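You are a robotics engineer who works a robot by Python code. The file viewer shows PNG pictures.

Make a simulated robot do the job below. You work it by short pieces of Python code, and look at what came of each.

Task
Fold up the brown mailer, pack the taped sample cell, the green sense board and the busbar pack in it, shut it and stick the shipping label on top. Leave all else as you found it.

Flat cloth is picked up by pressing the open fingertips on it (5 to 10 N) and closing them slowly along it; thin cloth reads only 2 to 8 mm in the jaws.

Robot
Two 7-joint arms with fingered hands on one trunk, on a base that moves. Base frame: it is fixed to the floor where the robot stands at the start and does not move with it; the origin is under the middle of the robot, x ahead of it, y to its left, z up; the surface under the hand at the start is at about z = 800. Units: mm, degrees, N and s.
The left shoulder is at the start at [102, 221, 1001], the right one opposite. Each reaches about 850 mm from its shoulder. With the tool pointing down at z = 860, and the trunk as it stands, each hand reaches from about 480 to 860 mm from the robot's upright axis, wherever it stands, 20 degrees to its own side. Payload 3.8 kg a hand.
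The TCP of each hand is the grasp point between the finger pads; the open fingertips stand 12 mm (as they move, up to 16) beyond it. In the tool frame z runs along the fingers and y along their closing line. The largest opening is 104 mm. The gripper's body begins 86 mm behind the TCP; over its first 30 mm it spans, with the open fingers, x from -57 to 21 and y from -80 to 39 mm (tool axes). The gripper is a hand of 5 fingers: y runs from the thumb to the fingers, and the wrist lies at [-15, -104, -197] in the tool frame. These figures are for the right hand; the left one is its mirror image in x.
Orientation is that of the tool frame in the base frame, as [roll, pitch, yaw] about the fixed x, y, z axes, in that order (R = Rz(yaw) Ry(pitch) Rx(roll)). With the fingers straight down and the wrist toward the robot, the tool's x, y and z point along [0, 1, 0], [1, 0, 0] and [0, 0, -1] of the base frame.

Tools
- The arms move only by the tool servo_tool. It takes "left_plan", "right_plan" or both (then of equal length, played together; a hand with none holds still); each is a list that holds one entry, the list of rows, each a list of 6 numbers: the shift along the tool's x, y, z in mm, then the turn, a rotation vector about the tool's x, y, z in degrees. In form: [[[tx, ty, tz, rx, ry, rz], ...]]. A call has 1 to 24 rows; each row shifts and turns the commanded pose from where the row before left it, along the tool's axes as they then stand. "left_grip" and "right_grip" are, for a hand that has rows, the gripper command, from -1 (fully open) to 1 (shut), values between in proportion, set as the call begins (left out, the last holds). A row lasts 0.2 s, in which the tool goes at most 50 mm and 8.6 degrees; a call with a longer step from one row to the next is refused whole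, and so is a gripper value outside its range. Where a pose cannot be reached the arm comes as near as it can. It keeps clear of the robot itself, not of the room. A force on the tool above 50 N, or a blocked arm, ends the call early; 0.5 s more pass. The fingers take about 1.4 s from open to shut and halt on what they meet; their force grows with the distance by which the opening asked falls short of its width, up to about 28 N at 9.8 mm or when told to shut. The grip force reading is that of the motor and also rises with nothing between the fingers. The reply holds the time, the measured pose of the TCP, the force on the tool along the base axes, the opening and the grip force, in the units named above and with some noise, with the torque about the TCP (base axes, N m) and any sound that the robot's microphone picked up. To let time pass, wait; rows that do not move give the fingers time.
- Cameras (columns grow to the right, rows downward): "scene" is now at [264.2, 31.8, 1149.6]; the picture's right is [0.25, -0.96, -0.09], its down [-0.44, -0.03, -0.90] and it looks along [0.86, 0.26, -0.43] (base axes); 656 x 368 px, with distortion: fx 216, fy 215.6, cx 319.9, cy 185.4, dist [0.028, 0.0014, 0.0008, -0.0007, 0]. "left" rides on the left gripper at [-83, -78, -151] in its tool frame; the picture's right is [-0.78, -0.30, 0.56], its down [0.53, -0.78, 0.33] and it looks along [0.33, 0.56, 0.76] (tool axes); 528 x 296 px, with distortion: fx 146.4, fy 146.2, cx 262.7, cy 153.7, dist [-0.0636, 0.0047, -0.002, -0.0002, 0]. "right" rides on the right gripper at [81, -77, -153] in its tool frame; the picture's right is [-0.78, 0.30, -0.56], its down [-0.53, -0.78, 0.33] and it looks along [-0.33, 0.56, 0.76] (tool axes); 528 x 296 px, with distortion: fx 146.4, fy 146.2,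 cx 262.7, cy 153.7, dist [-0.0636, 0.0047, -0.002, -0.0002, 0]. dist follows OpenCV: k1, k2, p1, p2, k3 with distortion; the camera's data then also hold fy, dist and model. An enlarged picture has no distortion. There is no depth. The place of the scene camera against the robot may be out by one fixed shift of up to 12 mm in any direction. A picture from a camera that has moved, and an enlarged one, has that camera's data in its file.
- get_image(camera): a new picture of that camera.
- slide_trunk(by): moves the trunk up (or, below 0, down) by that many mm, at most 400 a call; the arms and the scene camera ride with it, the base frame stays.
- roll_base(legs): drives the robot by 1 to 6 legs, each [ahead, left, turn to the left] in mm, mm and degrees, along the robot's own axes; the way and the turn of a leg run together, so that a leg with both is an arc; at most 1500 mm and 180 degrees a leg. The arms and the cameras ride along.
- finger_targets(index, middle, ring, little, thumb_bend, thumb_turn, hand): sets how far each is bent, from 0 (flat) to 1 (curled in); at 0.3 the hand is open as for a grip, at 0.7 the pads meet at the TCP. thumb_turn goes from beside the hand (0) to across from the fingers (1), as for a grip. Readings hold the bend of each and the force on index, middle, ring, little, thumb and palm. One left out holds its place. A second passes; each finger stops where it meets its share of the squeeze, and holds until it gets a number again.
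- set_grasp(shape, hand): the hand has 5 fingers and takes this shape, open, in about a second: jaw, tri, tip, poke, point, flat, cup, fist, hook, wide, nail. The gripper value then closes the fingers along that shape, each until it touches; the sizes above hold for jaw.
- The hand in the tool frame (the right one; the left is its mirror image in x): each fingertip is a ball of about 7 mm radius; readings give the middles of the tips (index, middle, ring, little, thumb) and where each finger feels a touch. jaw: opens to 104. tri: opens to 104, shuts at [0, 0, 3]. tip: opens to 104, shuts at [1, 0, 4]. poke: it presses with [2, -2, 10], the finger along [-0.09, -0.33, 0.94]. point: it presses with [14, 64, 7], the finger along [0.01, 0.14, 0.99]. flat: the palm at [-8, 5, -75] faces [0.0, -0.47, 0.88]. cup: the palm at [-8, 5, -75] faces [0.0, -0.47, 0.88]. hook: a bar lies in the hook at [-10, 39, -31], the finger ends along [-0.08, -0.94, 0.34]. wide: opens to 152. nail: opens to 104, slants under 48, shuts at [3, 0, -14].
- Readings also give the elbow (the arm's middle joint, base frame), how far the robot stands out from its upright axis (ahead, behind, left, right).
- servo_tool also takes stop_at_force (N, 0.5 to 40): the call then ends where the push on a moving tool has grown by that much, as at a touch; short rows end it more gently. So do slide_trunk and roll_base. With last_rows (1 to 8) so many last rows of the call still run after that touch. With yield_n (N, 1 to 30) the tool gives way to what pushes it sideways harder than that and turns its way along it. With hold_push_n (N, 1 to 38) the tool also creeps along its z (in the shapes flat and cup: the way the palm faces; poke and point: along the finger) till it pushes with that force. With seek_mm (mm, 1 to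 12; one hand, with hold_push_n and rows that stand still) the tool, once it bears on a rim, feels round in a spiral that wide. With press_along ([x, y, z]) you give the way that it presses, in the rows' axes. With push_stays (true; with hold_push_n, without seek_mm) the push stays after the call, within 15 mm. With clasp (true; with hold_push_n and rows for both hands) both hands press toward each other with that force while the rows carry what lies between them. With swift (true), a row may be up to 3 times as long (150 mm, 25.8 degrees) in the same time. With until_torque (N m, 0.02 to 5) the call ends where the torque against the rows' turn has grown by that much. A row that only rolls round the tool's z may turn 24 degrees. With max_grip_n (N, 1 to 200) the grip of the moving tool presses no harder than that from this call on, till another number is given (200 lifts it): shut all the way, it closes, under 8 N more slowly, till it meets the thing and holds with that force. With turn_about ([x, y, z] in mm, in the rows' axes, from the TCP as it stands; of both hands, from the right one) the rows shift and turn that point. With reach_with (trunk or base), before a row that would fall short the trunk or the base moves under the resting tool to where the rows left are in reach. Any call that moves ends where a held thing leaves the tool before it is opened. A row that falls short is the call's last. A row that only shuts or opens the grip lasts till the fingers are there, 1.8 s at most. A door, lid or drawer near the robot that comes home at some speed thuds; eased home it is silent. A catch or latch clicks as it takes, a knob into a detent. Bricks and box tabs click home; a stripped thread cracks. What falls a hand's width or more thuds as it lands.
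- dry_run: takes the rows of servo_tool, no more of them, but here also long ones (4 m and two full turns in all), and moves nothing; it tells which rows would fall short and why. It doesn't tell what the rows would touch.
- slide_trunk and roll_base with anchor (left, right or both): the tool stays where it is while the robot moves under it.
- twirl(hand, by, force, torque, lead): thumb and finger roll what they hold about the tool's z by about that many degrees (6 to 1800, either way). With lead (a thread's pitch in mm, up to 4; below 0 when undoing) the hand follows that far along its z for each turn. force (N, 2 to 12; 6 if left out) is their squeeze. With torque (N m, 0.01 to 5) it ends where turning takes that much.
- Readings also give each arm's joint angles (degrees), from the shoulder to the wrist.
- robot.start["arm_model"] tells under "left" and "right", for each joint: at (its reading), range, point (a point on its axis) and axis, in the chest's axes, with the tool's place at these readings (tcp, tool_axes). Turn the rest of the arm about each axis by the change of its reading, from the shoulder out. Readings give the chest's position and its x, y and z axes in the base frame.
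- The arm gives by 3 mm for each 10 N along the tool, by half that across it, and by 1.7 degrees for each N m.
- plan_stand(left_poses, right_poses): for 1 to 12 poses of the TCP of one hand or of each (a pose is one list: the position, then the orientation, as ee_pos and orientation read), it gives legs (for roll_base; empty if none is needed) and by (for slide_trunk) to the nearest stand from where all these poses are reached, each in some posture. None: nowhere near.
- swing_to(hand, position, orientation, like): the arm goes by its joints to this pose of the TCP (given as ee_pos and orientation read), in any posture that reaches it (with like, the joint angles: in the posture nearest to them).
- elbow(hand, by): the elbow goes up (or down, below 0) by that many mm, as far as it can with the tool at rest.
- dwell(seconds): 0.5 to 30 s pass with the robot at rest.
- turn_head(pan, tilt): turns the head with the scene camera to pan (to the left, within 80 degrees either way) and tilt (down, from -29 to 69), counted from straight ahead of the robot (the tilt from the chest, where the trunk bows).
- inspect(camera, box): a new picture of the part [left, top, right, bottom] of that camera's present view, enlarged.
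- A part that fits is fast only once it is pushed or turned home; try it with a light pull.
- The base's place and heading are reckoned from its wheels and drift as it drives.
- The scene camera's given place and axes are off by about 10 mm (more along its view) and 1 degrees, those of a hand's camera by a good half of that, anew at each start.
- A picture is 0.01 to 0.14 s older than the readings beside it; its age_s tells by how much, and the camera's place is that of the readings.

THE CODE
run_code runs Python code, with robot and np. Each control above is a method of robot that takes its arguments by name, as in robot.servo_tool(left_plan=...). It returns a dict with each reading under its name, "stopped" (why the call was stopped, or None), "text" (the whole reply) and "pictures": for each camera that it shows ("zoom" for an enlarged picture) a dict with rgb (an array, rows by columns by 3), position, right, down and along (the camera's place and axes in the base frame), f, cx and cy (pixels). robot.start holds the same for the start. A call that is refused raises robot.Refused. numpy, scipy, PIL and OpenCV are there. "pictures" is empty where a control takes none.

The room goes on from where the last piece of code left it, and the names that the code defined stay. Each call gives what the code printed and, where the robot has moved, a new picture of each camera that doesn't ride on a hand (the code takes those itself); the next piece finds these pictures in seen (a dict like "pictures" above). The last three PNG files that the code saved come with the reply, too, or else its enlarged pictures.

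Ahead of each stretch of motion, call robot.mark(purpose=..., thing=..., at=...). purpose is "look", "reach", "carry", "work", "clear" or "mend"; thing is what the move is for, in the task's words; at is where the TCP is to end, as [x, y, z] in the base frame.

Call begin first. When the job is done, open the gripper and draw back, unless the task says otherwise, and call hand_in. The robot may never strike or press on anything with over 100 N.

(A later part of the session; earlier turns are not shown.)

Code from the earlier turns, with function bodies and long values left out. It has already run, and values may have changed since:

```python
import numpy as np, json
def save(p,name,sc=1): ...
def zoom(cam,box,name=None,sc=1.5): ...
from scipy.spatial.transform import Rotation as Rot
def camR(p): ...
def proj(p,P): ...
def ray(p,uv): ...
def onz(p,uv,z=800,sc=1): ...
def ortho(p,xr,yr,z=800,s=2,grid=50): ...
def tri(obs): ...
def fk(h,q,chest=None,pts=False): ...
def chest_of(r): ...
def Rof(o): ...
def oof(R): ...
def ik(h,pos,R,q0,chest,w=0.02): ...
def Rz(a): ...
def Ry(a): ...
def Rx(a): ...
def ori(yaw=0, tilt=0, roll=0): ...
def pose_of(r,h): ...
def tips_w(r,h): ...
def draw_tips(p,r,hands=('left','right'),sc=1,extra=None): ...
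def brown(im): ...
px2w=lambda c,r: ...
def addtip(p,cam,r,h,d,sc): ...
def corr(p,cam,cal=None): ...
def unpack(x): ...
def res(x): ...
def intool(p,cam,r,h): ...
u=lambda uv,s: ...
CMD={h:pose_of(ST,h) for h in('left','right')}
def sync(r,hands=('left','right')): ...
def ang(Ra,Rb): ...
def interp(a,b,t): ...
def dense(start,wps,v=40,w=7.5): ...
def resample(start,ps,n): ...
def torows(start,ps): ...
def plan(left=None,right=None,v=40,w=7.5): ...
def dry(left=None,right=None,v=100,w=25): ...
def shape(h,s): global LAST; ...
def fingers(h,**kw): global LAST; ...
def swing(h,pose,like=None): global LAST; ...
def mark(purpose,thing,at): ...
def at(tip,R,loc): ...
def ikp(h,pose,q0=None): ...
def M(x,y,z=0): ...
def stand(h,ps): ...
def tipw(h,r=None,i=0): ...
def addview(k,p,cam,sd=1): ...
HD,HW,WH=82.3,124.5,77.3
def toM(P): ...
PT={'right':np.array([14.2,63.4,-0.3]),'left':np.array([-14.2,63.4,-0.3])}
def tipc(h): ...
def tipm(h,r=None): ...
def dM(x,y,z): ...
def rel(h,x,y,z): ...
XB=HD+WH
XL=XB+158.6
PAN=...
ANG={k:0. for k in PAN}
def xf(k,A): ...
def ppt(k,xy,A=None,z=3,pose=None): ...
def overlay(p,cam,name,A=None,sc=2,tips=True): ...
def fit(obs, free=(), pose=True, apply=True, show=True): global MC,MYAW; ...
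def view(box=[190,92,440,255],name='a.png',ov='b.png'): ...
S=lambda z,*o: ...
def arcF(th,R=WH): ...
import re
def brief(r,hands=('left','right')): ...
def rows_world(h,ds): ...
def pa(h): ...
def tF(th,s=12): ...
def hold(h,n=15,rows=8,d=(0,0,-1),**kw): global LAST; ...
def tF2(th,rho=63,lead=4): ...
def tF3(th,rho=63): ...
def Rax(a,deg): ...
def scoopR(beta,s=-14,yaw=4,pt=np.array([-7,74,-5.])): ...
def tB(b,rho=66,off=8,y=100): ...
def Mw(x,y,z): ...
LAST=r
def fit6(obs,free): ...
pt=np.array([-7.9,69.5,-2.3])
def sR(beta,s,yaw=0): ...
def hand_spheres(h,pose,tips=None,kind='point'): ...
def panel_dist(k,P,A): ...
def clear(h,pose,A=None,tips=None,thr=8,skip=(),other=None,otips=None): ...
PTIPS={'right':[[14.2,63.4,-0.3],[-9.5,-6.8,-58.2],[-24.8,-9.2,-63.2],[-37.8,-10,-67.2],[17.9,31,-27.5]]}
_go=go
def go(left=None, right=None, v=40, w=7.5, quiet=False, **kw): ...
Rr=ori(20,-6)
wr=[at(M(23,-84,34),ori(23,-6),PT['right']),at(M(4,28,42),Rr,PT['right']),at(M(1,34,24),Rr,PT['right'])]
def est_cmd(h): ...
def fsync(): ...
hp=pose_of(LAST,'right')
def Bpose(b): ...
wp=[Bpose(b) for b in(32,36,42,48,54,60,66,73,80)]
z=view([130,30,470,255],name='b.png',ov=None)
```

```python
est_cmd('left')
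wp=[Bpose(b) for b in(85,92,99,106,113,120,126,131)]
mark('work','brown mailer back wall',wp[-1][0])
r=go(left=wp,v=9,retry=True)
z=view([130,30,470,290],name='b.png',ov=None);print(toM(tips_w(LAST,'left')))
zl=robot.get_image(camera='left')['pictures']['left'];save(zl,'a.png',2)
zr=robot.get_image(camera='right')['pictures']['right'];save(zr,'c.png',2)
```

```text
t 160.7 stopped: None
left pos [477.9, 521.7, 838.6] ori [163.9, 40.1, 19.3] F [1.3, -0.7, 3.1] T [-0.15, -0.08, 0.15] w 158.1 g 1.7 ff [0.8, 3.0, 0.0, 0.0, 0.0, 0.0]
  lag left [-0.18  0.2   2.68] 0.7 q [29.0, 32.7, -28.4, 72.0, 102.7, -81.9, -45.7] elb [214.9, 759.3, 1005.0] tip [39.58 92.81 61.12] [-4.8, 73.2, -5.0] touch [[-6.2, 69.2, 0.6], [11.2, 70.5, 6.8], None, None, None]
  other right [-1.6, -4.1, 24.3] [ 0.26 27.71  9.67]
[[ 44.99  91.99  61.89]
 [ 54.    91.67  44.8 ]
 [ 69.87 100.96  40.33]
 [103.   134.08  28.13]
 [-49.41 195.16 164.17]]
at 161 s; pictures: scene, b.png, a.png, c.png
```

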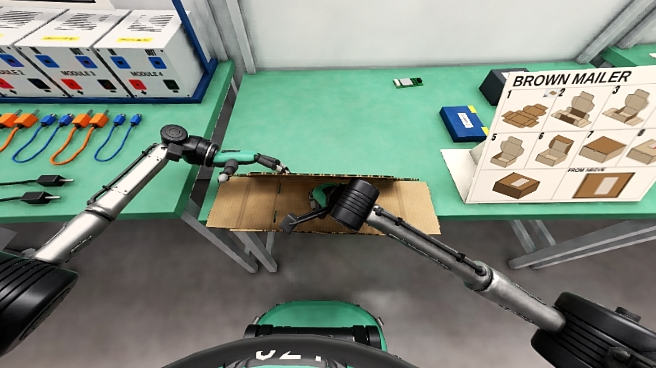

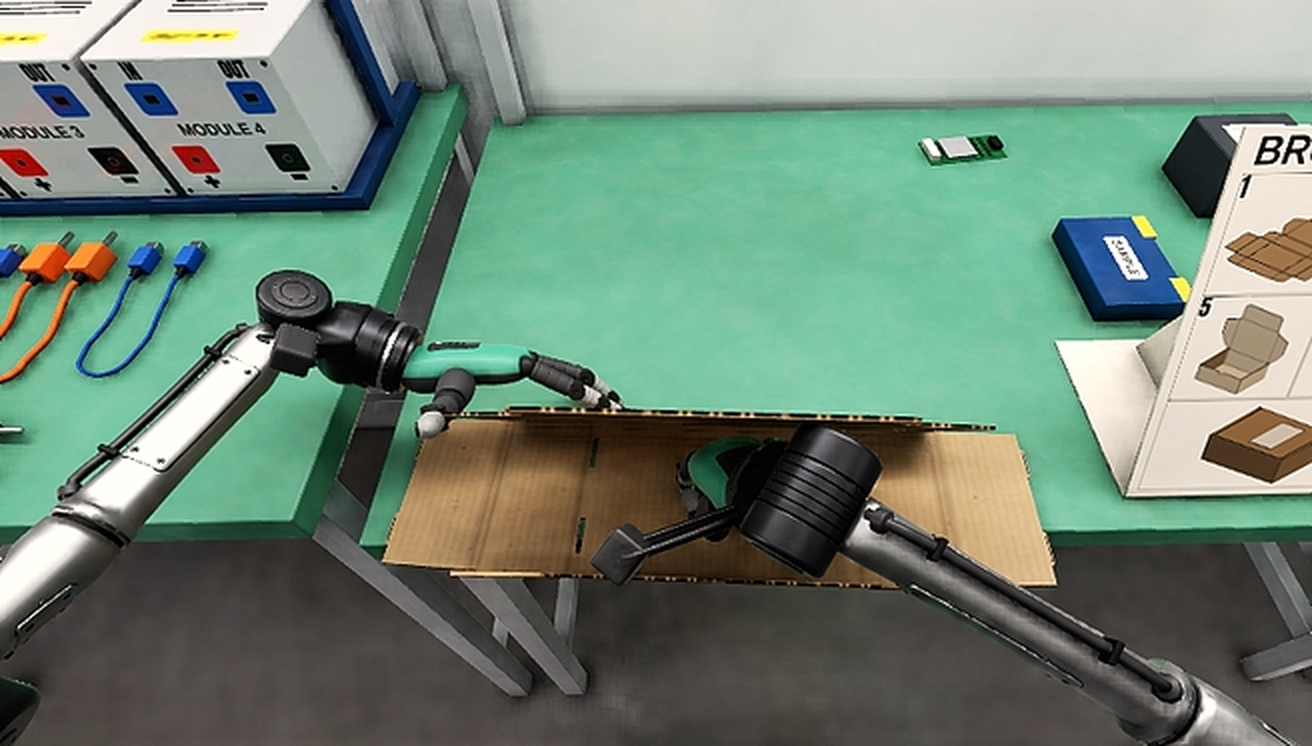

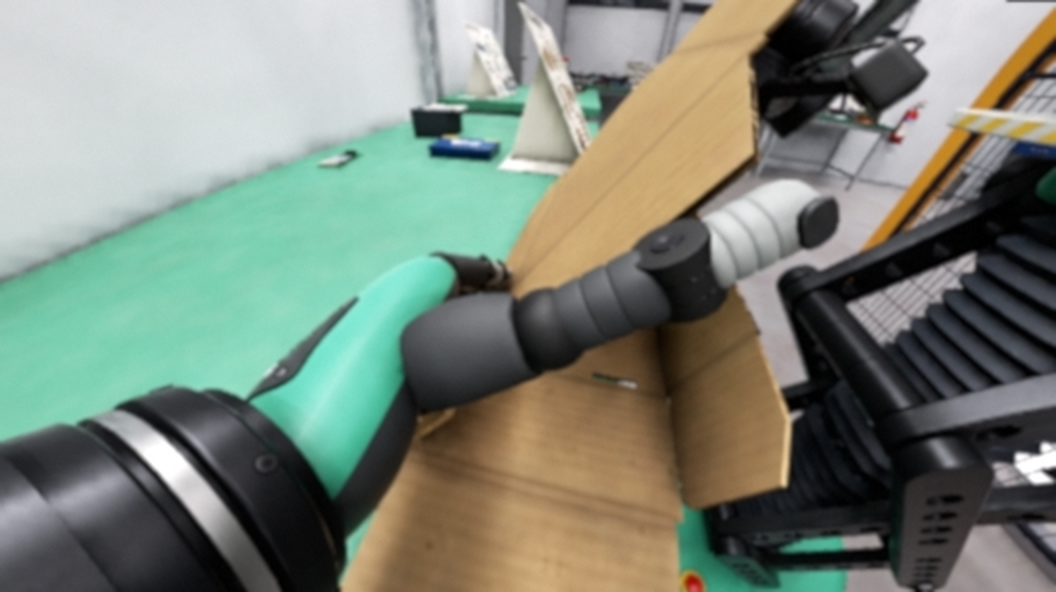

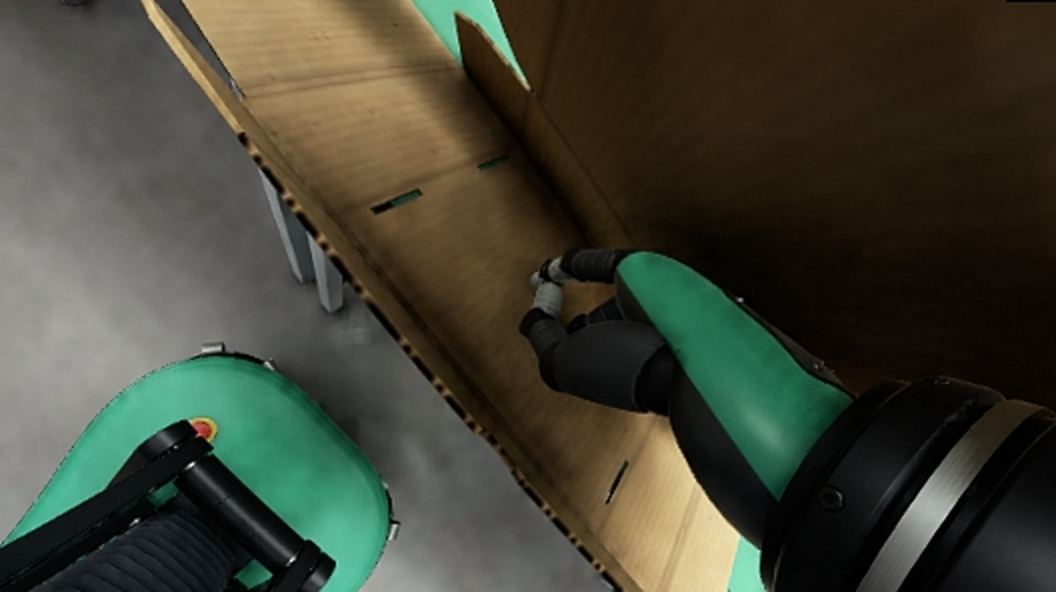

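```python
def Bp(b,dy=0,roll=None):
    p,R=Bpose(min(b,135)) if roll is None else at(M(*tB(b,72,5,96)),sR(roll,-16,-2),pt)
    if b>135: p=p+M(*tB(b,70,5,92))-M(*tB(135,70,5,92))
    return p+dM(0,dy,0),R
mark('work','brown mailer back wall',Bp(139)[0])
r=go(left=[Bp(135),Bp(139),Bp(139)],retry=True)
wp=[Bp(125),Bp(108),Bp(90,5,92),Bp(74,15,82),Bp(60,30,78),Bp(54,75,78)]
mark('clear','brown mailer back wall',wp[-1][0])
r=go(left=wp,v=16,retry=True)
z=view([130,30,470,290],name='b.png',ov=None);print(toM(tips_w(LAST,'left')))
zr=robot.get_image(camera='right')['pictures']['right'];save(zr,'c.png',2)
```

```text
t 161.8 stopped: None
left pos [474.6, 522.1, 830.0] ori [161.9, 36.4, 16.4] F [2.9, 0.9, 7.1] T [-0.44, -0.16, 0.28] w 159.3 g 3.2 ff [2.9, 4.2, 0.0, 0.0, 0.0, 0.0]
  lag left [ 0.37 -0.16  2.53] 1.0 q [27.7, 32.8, -27.9, 72.9, 102.3, -81.1, -50.3] elb [211.8, 757.7, 1003.2] tip [32.97 92.22 54.83] [-5.9, 75.0, -5.3] touch [[-5.8, 71.9, -0.8], [9.5, 74.4, 4.5], None, None, None]
  other right [-1.3, -4.6, 24.6] [-0.73 29.45  9.25]
t 165.4 stopped: None
left pos [547.1, 577.0, 879.4] ori [-116.4, 63.1, 109.1] F [0.9, -3.5, 11.7] T [-0.26, -0.59, -0.15] w 157.6 g 6.0 ff [0.1, 0.0, 0.0, 11.4, 0.0, 0.0]
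  lag left [-2.57 -1.54  1.24] 1.7 q [63.2, 18.0, -38.3, 7.3, 103.9, -100.5, -19.4] elb [338.8, 685.2, 1100.1] tip [126.03 168.25  59.74] [-4.1, 71.2, -2.5] touch [None, None, None, [64.0, 65.8, -20.8], None]
  other right [-2.8, -3.4, 25.2] [-2.33 29.08  9.11]
[[126.73 169.01  55.71]
 [126.45 170.61  39.13]
 [125.18 183.08  25.17]
 [122.34 215.21   7.97]
 [122.65 248.41 210.  ]]
at 165 s; pictures: scene, b.png, c.png
```

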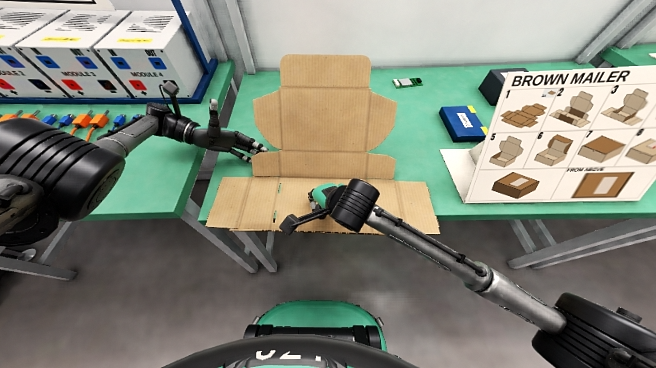

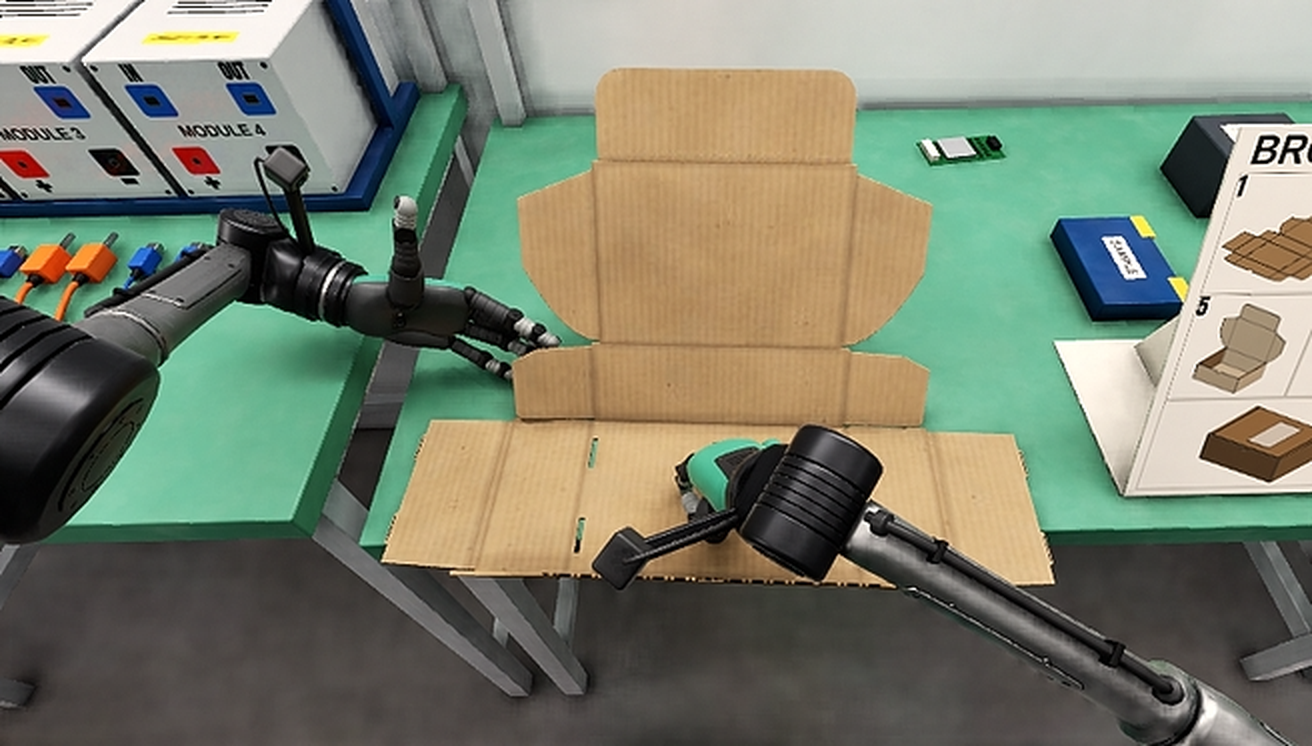

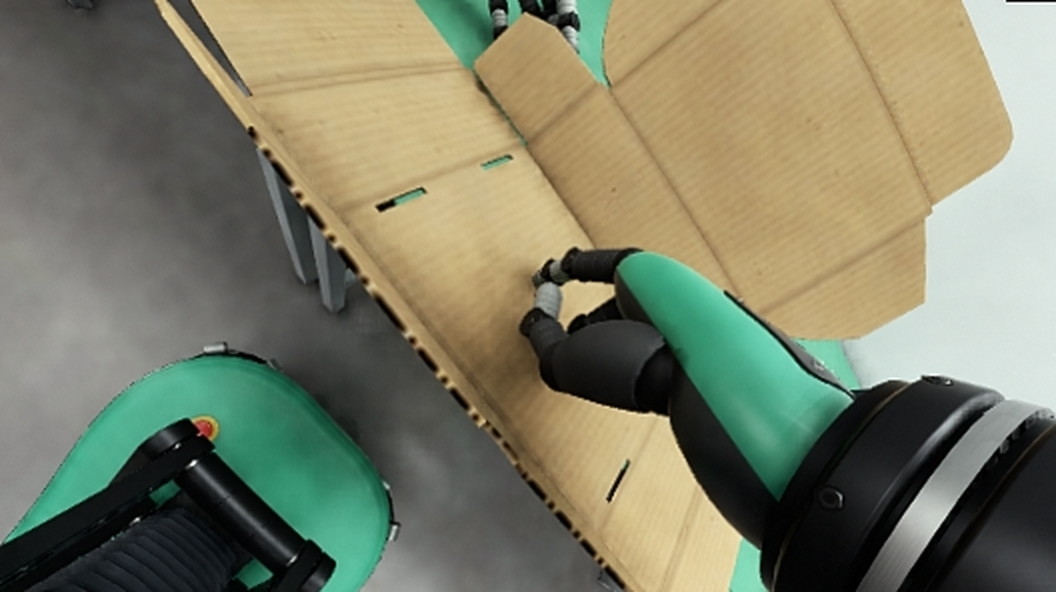

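```python
ANG.update(B=62,lid=0,eBL=5)
fit(S(z,('IL',(76.3,286.5),(431,421)),('IL',(-76.3,286.5),(383,561)),('IR',(-76.3,-286.5),(1055,584)),('IR',(76.3,-286.5),(1015,436)),('base',(60,119),(596,438)),('base',(-60,119),(578,551)),('eBL',(XB-17,200),(512,361)),('eBR',(XB-17,-200),(929,370)),('dL',(XB+128,183),(518,199)),('dR',(XB+128,-183),(932,205)),('B',(XB,122),(589,345)),('B',(XB,-122),(852,349)),('eFL',(-XB+17,200),(450,572)))+[(zr,'right',2,'eBL',(XB-17,200),(527,13)),(zr,'right',2,'B',(XB,122),(603,85)),(zr,'right',2,'F',(-XB,122),(248,128)),(zr,'right',2,'lid',(XL,-114),(932,212))],free=('B','lid','eBL','F'))
def earpt(k,a,wall,rw,rho,off):
    s=1 if k[-1]=='L' else -1;f=1 if k[1]=='B' else -1
    A=dict(ANG);A[k]=a;A[k[1]]=wall
    return ppt(k,(f*(HD+rw),s*(122+rho)),A,z=1.5-off)[0]
ptm=np.array([11.5,75.3,0.3])
LT=[[-7,71,-3.4],[11.5,75.3,0.3],[28.6,74.2,-5.3],[50,70.4,-29.8],[-107.7,-39.8,-86.6]]
hp=pose_of(LAST,'right')
def ebl(a):
    wall=ANG['B']+np.interp(a,[0,30,90,135],[0,5,3,-3])
    R=sR(np.interp(a,[0,135],[92,115]),-17,np.interp(a,[0,60,135],[0,12,22]))
    return at(earpt('eBL',a,wall,np.interp(a,[0,60],[54,44]),np.interp(a,[0,60],[60,58]),7),R,ptm),wall
for a in(-5,10,30,60,90,115,135):
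    p,wall=ebl(a);print(a,np.round(toM(p[0]+p[1]@ptm)),clear('left',p,dict(eBL=max(a,0),B=wall),LT,other=hp,thr=5));ikp('left',p,np.array([40,28,-31,58,107,-88,0.]))
```

```text
pose [458.7 372.5  -2.1] {'B': np.float64(52.2), 'lid': np.float64(2.1), 'eBL': np.float64(5.4), 'F': np.float64(67.8)} res [ 1.7 -1.4 -0.3  1.7 -1.3  1.5 -2.8 -0.3  0.7 -0.1 -0.3  0.6  0.3 -0.7  1.1 -0.9  0.1 -0.3  1.8  1.   4.5 -1.7 -2.5  0.4  0.4 -0.2 -3.3 -0.1 -2.9 -0.9  0.4  3.1 -0.1
 -0.4]
-5 [125. 181.  37.] {'eBL:t0': -8, 'eBL:t1': 4}
left [536. 593. 865.] q [ 51.  26. -32.  30. 105. -96. -22.] err 0.0 0.0 elb [ 296.  727. 1062.] wr [597. 793. 944.]
10 [110. 182.  46.] {'eBL:t0': -2, 'eBL:t1': -2}
left [519. 593. 873.] q [ 42.  32. -29.  47. 107. -93. -16.] err 0.0 0.0 elb [ 259.  756. 1041.] wr [574. 794. 953.]
30 [ 89. 177.  55.] {'eBL:t0': -4, 'eBL:t1': -1}
left [494. 586. 879.] q [ 30.  38. -24.  65. 109. -86. -11.] err 0.0 0.0 elb [ 212.  783. 1025.] wr [536. 789. 963.]
60 [ 68. 157.  64.] {'eBL:t0': -6, 'eBL:t1': -1}
left [468. 562. 884.] q [ 18.  41. -18.  83. 108. -76.  -7.] err 0.0 0.0 elb [ 163.  798. 1013.] wr [489. 767. 971.]
90 [ 60. 129.  71.] {'eBL:t0': -5, 'eBL:t1': -2}
left [456. 532. 886.] q [ 11.  41. -16.  93. 104. -69.  -5.] err 0.0 0.0 elb [ 141.  797. 1005.] wr [463. 736. 978.]
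115 [ 66. 104.  70.] {'eBL:t0': 1, 'eBL:t1': -1}
left [460. 505. 881.] q [ 10.  39. -17.  96.  99. -63.  -5.] err 0.0 0.0 elb [137. 790. 998.] wr [455. 707. 977.]
135 [76. 86. 65.] {'eBL:t1': -1, 'eBL:t2': 0}
left [468. 485. 873.] q [ 11.  37. -20.  97.  96. -59.  -5.] err 0.0 0.0 elb [140. 781. 992.] wr [454. 685. 972.]
at 165 s; pictures: none, as the robot has not moved
```

```python
def ebl(a):
    wall=ANG['B']+np.interp(a,[0,20,50,90,135],[3,10,10,3,-7])
    R=sR(np.interp(a,[0,135],[95,118]),-16,np.interp(a,[0,60,135],[0,12,20]))
    return at(earpt('eBL',a,wall,np.interp(a,[0,60],[52,42]),np.interp(a,[0,60],[62,58]),7),R,ptm),wall
est_cmd('left')
wp=[(CMD['left'][0]+[-3,3,12],CMD['left'][1])]+[ebl(a)[0] for a in(8,20,35,50,65,80,95,110,122,132)]
mark('work','brown mailer left back ear',wp[-1][0])
r=go(left=wp,v=14,retry=True)
z=view([200,120,380,240],name='b.png',ov=None);print(toM(tips_w(LAST,'left')))
zr=robot.get_image(camera='right')['pictures']['right'];save(zr,'c.png',2)
```

```text
t 170.7 stopped: None
left pos [470.5, 489.1, 869.7] ori [178.6, 52.9, 58.4] F [-0.5, 0.5, 0.1] T [-0.01, -0.06, -0.01] w 156.7 g 0.1 ff [0.0, 0.5, 0.3, 0.0, 0.0, 0.0]
  lag left [-0.51 -2.02 -1.94] 0.7 q [14.3, 39.7, -23.5, 95.4, 97.4, -59.2, -7.4] elb [154.5, 792.2, 1001.9] tip [67.13 81.38 79.41] [-4.5, 69.8, -2.1] touch [None, [11.7, 77.9, 6.5], None, None, None]
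  other right [-3.6, -3.6, 26.0] [ 3.63 28.55  9.89]
[[ 68.33  82.88  76.58]
 [ 74.87  86.2   65.03]
 [ 83.58 101.33  52.9 ]
 [ 93.08 143.11  31.29]
 [-27.37 140.42 208.24]]
at 171 s; pictures: scene, b.png, c.png
```

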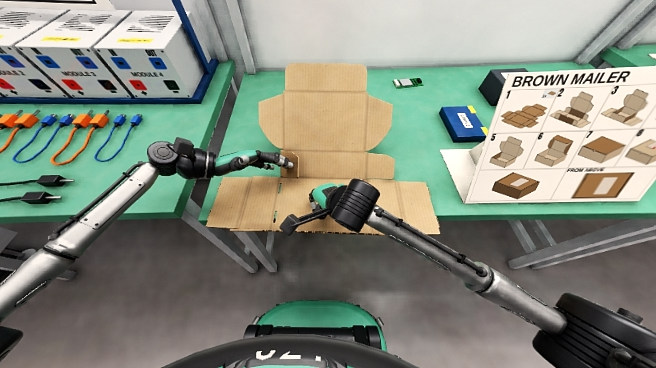

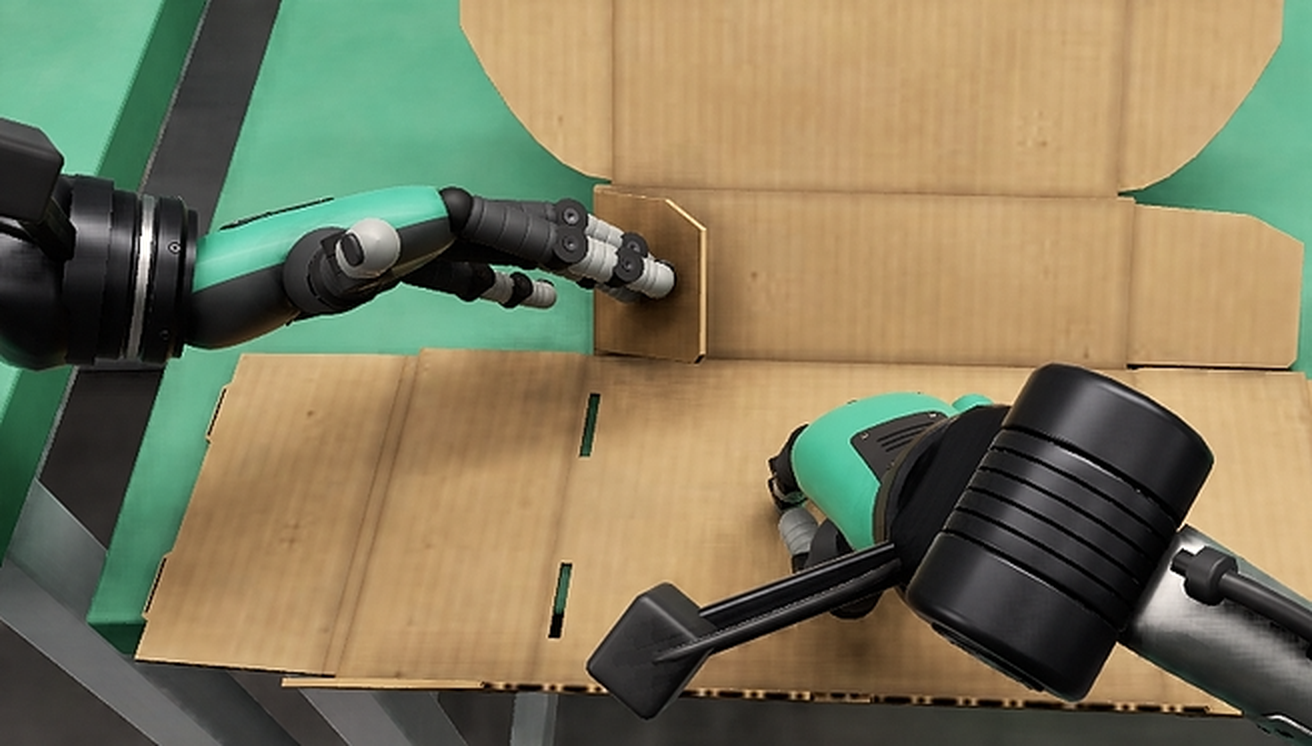

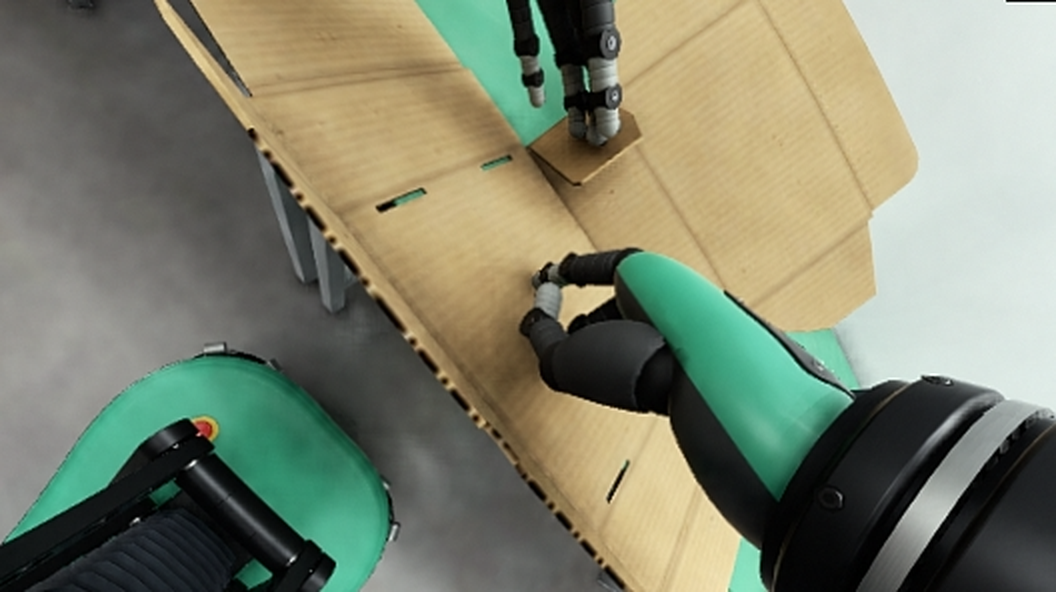

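```python
import inspect as _i, time
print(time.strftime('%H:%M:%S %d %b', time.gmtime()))
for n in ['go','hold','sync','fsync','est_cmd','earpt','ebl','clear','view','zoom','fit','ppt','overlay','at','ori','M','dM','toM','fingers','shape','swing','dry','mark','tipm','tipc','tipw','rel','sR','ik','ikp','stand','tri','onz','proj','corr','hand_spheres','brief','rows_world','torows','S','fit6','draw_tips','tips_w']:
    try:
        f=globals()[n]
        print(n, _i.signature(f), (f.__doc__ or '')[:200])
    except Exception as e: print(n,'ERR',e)
print(ANG)
print(PAN)
print(PT)
print(LT, ptm, pt)
z=view([130,30,470,290],'v.png',True)
```

```text
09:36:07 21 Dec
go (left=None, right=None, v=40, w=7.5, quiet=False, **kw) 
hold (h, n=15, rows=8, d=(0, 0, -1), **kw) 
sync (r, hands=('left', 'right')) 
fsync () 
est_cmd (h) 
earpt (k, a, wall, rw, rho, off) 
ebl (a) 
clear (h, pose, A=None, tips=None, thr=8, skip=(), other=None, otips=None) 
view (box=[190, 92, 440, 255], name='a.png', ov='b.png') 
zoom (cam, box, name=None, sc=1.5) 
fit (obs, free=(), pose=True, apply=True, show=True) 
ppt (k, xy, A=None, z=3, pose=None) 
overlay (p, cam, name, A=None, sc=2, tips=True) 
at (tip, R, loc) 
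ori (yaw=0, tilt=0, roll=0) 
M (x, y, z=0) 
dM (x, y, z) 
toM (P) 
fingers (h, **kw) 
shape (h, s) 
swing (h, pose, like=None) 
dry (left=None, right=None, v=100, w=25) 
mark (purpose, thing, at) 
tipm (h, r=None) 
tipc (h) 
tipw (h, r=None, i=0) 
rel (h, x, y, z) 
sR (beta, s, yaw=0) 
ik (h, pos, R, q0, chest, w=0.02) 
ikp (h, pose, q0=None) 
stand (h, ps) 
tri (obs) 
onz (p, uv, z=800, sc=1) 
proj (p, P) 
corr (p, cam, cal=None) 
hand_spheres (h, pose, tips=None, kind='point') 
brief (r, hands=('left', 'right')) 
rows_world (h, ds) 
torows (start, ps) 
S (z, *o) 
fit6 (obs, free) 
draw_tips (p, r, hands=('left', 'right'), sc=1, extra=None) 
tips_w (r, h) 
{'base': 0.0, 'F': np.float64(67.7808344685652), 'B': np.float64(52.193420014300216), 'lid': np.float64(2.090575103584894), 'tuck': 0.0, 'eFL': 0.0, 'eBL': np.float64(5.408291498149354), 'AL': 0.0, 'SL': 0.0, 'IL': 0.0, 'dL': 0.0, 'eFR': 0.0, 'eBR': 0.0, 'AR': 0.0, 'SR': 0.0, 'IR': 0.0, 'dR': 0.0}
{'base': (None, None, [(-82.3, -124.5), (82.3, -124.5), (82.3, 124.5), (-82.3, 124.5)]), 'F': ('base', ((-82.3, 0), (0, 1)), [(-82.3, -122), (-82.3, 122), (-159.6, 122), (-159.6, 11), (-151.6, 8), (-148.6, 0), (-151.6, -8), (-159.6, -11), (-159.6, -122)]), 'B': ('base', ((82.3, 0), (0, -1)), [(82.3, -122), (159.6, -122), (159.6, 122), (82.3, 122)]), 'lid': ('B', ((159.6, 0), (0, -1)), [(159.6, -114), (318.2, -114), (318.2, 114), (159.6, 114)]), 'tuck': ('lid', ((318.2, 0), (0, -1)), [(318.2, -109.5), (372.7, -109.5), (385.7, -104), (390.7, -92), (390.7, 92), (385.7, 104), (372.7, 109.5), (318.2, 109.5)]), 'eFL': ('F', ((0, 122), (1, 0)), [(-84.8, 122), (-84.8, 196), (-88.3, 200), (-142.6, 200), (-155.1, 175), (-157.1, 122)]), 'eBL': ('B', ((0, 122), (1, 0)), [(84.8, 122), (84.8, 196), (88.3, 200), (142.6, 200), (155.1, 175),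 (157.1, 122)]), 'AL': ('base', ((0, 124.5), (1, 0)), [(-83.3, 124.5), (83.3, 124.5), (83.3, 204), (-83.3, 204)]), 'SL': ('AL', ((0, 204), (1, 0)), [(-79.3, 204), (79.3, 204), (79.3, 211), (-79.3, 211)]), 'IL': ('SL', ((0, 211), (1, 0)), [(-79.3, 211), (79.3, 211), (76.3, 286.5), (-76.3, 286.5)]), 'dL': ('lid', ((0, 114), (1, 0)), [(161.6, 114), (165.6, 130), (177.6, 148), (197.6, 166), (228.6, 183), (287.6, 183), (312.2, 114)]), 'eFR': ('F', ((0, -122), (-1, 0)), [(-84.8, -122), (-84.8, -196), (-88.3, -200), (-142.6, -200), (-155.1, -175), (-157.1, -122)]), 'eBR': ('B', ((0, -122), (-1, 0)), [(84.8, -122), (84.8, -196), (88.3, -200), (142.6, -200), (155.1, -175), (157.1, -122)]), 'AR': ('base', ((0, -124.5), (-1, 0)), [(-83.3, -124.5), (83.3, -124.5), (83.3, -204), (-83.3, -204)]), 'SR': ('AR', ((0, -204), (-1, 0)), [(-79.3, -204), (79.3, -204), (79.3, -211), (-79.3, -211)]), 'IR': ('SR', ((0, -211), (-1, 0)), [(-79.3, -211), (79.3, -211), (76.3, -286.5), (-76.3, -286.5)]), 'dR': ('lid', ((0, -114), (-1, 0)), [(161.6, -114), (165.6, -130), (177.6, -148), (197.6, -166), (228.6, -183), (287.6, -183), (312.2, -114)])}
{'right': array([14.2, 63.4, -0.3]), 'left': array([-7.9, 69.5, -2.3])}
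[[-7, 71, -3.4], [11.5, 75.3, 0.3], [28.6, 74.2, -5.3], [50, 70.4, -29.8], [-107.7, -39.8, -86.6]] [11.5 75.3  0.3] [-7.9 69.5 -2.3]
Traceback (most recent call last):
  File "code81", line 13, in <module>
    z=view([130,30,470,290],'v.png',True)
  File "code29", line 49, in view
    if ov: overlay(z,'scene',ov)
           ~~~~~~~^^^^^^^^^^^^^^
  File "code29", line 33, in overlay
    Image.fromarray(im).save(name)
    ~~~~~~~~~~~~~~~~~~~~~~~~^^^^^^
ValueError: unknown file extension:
at 171 s; pictures: v.png
```

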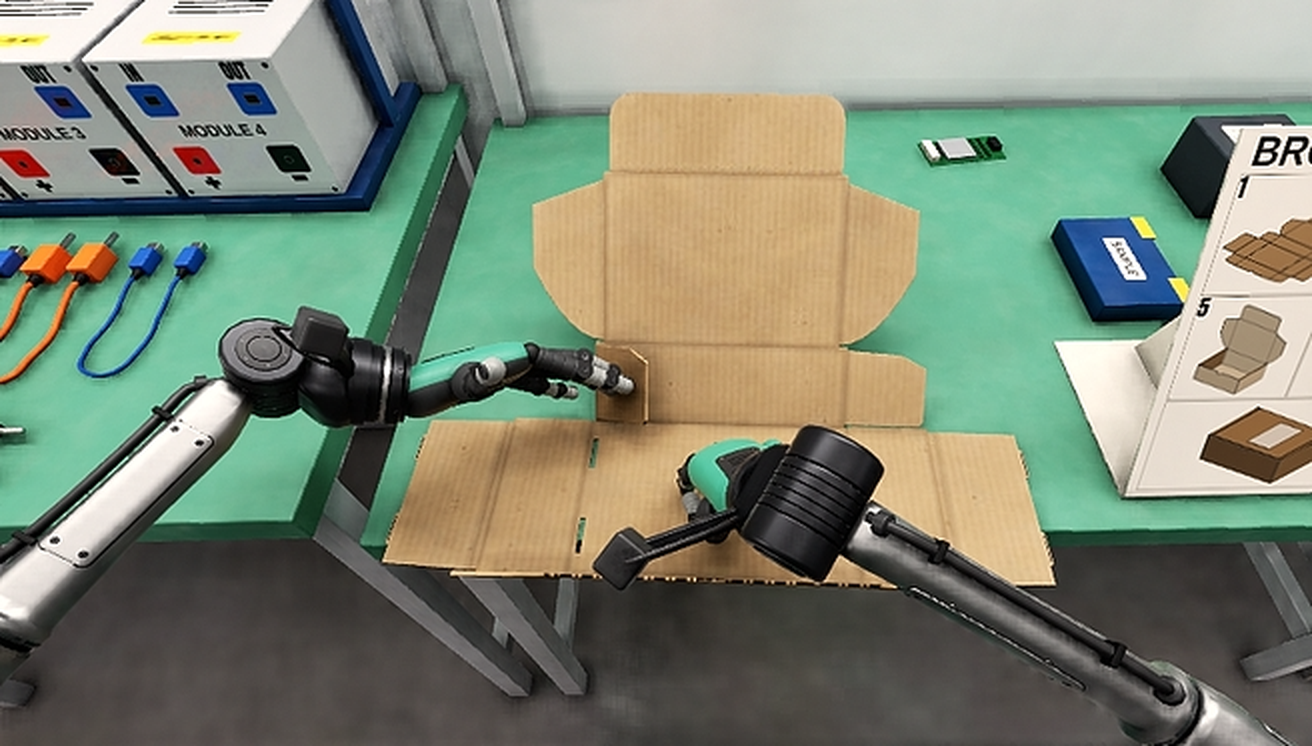

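```python
np.set_printoptions(precision=1,suppress=True)
print(CMD['left'][0], oof(CMD['left'][1])); print(np.round(CMD['left'][1],2).tolist())
print('earpt', toM(earpt('eFL',0,68,55,55,8)), toM(earpt('eFL',90,68,55,55,8)), toM(earpt('eFL',133,68,55,55,8)))
A=dict(ANG); A['eFL']=90; print(toM(ppt('eFL',(-82.3-55,122+55),A,z=-8)))
print('ebl',ebl(130))
print(LAST.keys())
print({k:v for k,v in LAST.items() if k not in('pictures','text')})
import dis
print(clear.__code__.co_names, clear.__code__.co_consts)
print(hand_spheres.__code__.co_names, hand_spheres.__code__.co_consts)
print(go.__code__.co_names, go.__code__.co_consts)
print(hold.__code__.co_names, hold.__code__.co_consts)
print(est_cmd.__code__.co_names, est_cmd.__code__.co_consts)
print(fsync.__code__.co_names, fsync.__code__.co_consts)
print(PTIPS)
```

```text
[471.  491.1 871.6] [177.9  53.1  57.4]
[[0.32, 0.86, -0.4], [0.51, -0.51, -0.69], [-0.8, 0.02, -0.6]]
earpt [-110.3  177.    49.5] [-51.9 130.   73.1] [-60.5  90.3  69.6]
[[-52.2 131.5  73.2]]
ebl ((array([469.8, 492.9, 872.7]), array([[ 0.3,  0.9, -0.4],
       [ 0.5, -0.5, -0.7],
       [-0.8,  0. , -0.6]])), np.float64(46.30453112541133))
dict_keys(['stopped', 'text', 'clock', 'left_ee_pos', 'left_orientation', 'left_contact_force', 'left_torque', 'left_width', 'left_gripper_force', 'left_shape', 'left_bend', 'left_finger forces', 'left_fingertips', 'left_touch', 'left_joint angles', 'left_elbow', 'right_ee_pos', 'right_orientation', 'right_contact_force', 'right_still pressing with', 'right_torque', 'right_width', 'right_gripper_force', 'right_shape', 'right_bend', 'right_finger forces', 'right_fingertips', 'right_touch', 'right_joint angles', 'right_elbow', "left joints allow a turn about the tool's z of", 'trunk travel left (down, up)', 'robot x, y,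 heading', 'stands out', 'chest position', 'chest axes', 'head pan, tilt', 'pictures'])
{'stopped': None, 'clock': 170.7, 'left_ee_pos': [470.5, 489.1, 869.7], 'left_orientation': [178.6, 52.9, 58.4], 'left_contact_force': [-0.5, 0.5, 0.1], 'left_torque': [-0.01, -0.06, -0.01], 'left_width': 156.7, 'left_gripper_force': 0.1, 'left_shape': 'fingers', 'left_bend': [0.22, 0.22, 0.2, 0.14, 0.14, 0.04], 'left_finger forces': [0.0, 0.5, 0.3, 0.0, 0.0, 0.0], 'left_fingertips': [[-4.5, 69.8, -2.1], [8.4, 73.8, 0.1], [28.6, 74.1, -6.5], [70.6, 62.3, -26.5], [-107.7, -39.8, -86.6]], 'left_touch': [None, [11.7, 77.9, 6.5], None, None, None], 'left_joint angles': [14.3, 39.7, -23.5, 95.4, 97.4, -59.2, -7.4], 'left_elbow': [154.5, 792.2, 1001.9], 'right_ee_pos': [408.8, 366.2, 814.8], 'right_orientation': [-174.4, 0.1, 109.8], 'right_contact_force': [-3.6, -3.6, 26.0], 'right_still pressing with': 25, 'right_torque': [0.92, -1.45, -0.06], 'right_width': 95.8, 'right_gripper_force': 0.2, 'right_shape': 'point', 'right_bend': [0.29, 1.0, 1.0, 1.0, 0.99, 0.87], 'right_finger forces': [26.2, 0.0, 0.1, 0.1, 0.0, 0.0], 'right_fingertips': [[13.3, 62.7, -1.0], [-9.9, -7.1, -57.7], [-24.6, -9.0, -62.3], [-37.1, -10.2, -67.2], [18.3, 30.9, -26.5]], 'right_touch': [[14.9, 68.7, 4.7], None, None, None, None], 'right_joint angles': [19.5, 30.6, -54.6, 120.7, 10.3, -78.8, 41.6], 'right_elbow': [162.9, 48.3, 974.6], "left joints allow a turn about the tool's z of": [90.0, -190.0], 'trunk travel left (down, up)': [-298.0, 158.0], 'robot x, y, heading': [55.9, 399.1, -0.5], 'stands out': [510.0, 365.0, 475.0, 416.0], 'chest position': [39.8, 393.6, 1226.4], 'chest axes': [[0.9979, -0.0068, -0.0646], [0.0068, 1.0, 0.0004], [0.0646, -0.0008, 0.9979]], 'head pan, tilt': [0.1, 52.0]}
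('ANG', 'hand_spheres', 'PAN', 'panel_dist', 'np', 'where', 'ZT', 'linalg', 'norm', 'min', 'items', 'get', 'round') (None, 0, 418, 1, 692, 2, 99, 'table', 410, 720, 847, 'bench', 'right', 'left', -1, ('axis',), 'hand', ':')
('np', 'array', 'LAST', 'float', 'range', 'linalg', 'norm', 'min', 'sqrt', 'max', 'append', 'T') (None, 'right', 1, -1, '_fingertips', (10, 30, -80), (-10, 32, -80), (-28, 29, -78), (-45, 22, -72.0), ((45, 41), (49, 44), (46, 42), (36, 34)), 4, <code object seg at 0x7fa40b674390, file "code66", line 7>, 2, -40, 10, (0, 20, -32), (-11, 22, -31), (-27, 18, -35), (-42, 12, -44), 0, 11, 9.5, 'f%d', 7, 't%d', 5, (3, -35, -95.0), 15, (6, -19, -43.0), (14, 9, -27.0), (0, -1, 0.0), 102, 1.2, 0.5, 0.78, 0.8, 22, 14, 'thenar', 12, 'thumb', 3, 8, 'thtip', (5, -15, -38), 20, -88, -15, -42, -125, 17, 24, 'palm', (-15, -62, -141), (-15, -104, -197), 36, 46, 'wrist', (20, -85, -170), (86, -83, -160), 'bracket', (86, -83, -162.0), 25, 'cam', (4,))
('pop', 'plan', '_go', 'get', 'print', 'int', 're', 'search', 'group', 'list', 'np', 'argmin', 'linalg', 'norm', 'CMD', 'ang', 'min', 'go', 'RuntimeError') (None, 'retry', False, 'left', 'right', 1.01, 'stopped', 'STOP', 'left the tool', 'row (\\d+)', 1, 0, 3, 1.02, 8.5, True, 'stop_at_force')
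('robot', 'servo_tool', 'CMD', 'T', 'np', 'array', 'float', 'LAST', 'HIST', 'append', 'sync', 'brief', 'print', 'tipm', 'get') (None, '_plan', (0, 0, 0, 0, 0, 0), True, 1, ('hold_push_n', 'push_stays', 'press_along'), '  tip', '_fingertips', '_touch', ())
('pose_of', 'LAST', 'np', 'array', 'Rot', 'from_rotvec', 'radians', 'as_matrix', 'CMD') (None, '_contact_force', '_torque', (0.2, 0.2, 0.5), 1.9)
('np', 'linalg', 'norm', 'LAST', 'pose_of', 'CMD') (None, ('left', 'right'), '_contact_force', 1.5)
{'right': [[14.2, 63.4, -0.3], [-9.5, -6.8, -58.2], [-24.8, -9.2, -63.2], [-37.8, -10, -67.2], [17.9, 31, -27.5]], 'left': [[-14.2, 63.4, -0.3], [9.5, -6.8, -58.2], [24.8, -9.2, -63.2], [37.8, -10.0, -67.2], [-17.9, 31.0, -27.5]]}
at 171 s; pictures: none, as the robot has not moved
```

```python
RE=CMD['left'][1].copy()
LTn=[[-7,71,-3.4],[11.5,75.3,0.3],[28.6,74.2,-5.3],[70.6,62.3,-26.5],[-107.7,-39.8,-86.6]]
def LP(p,R=RE,loc=ptm): return at(np.array(p,float),R,loc)
print(LP(M(0,0,0)))
A0=dict(ANG); A0['eBL']=69
rp=pose_of(LAST,'right') if True else None
path=[LP(M(68,115,72)),LP(M(50,165,78)),LP(M(0,215,72)),LP(M(-80,228,62)),LP(M(-125,218,54)),LP(earpt('eFL',-6,68,57,62,9))]
for p in path[1:]:
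    print(toM(p[0]+p[1]@ptm), clear('left',p,A0,LTn,thr=12,other=rp,otips=PTIPS['right']))
sw=[]
for a,wl,rho in [(15,70,60),(35,72,58),(55,73,57),(75,72,56),(95,69,56),(115,66,56),(131,63,56)]:
    p=LP(earpt('eFL',a,wl,57,rho,8)); sw.append(p)
    A=dict(A0); A['eFL']=a; A['F']=wl
    print(a,toM(p[0]+p[1]@ptm), clear('left',p,A,LTn,thr=12,other=rp,otips=PTIPS['right']), clear('right',rp,A,PTIPS['right'],thr=15))
print(dry(left=path+sw))
```

```text
(array([390.5, 405.6, 806.7]), array([[ 0.3,  0.9, -0.4],
       [ 0.5, -0.5, -0.7],
       [-0.8,  0. , -0.6]]))
[ 50. 165.  78.] {'eBL:t0': 11, 'eBL:t1': 7}
[  0. 215.  72.] {}
[-80. 228.  62.] {}
[-125.  218.   54.] {}
[-118.   182.7   48.6] {'eFL:t0': 8, 'eFL:t1': 1, 'eFL:t2': 2}
15 [-94.5 182.   57.7] {'eFL:t0': 1, 'eFL:t1': -2, 'eFL:t2': 1} {'base:t0': 0, 'table:t0': 3}
35 [-74.5 174.1  64. ] {'eFL:t0': -1, 'eFL:t1': -1, 'eFL:t2': 5} {'base:t0': 0, 'table:t0': 3}
55 [-58.7 161.2  68.3] {'eFL:t0': -2, 'eFL:t1': -1, 'eFL:t2': 9} {'base:t0': 0, 'table:t0': 3}
75 [-50.4 144.2  71.8] {'eFL:t0': -4, 'eFL:t1': -1, 'eFL:t2': 12} {'base:t0': 0, 'table:t0': 3}
95 [-50.  125.1  75. ] {'eFL:t0': -4, 'eFL:t1': -1} {'base:t0': 0, 'table:t0': 3}
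115 [-56.  105.6  75.6] {'eFL:t0': -3, 'eFL:t1': 0} {'base:t0': 0, 'table:t0': 3}
131 [-65.8  91.3  73.9] {'eFL:t0': -1, 'eFL:t1': -1, 'eFL:t2': 10} {'base:t0': 0, 'table:t0': 3}
every row is in reach
left fingertips at the last pose, as now bent (base frame): [[388.0, 463.0, 887.0], [399.0, 466.0, 871.0], [405.0, 480.0, 861.0], [416.0, 522.0, 842.0], [295.0, 524.0, 1018.0]]
{'stopped': None, 'text': 'every row is in reach\nleft fingertips at the last pose, as now bent (base frame): [[388.0, 463.0, 887.0], [399.0, 466.0, 871.0], [405.0, 480.0, 861.0], [416.0, 522.0, 842.0], [295.0, 524.0, 1018.0]]', 'every row is in reach': '', 'left fingertips at the last pose, as now bent (base frame)': [[388.0, 463.0, 887.0], [399.0, 466.0, 871.0], [405.0, 480.0, 861.0], [416.0, 522.0, 842.0], [295.0, 524.0, 1018.0]], 'pictures': {}}
at 171 s; pictures: scene
```

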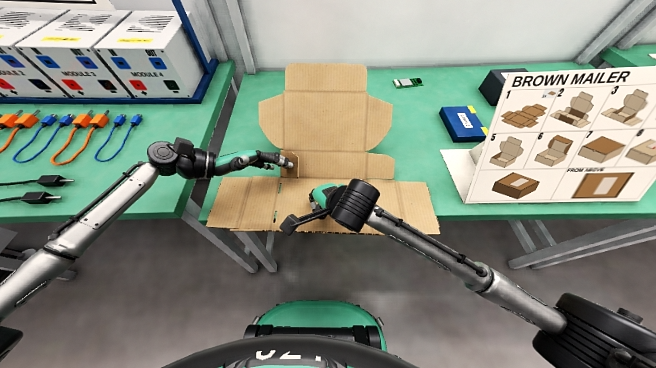

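```python
path=[LP(M(68,115,72)),LP(M(50,165,78)),LP(M(0,215,72)),LP(M(-80,228,60)),LP(M(-122,216,48)),LP(earpt('eFL',-6,68,50,62,10))]
sw=[LP(earpt('eFL',a,wl,50,rho,8)) for a,wl,rho in [(15,70,60),(35,72,58),(55,73,57),(75,72,56),(95,69,56),(115,65,56),(131,61,56)]]
mark('reach','left front ear of the mailer',path[-1][0])
r=go(left=path,v=40,retry=True)
mark('work','left front ear of the mailer',sw[-1][0])
r=go(left=sw,v=22,retry=True)
print(r['left_finger forces'],r['left_fingertips'])
A=dict(ANG);ANG['eBL']=69;ANG['eFL']=131;ANG['F']=61
z=view([170,100,400,260],'a.png','b.png')
```

```text
t 174.6 stopped: None
left pos [278.2, 594.0, 847.2] ori [178.6, 52.9, 58.3] F [-0.2, -0.7, 0.6] T [-0.02, -0.01, -0.02] w 156.7 g 0.4 ff [0.0, 0.1, 0.0, 0.0, 0.0, 0.0]
  lag left [-2.9  1.6 -1.2] 0.6 q [-42.0, 48.3, 13.3, 117.2, 111.9, -59.2, -29.7] elb [-29.8, 836.9, 1073.3] tip [-129.   179.    56.9] [-4.5, 69.8, -2.1] touch None
  other right [-3.7, -4.7, 26.3] [ 3.4 28.4 10. ]
t 176.9 stopped: None
left pos [330.4, 496.1, 876.0] ori [178.5, 52.8, 58.5] F [-0.7, -0.3, 0.9] T [-0.01, -0.01, 0.07] w 157.4 g 0.2 ff [0.7, 0.0, 0.0, 0.1, 0.0, 0.0]
  lag left [ 1.4 -3.2  1. ] 0.8 q [-20.1, 51.8, -8.4, 122.6, 99.1, -48.3, -8.3] elb [40.0, 843.8, 1045.0] tip [-73.   83.4  85.8] [-4.5, 69.8, -2.1] touch [[-7.2, 68.2, 4.9], None, None, None, None]
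  other right [-3.5, -3.5, 24.8] [ 3.8 28.3  9.4]
[0.7, 0.0, 0.0, 0.1, 0.0, 0.0] [[-4.5, 69.8, -2.1], [11.1, 76.2, -0.2], [29.2, 73.8, -4.8], [70.6, 62.3, -26.5], [-107.7, -39.8, -86.6]]
at 177 s; pictures: scene, a.png, b.png
```

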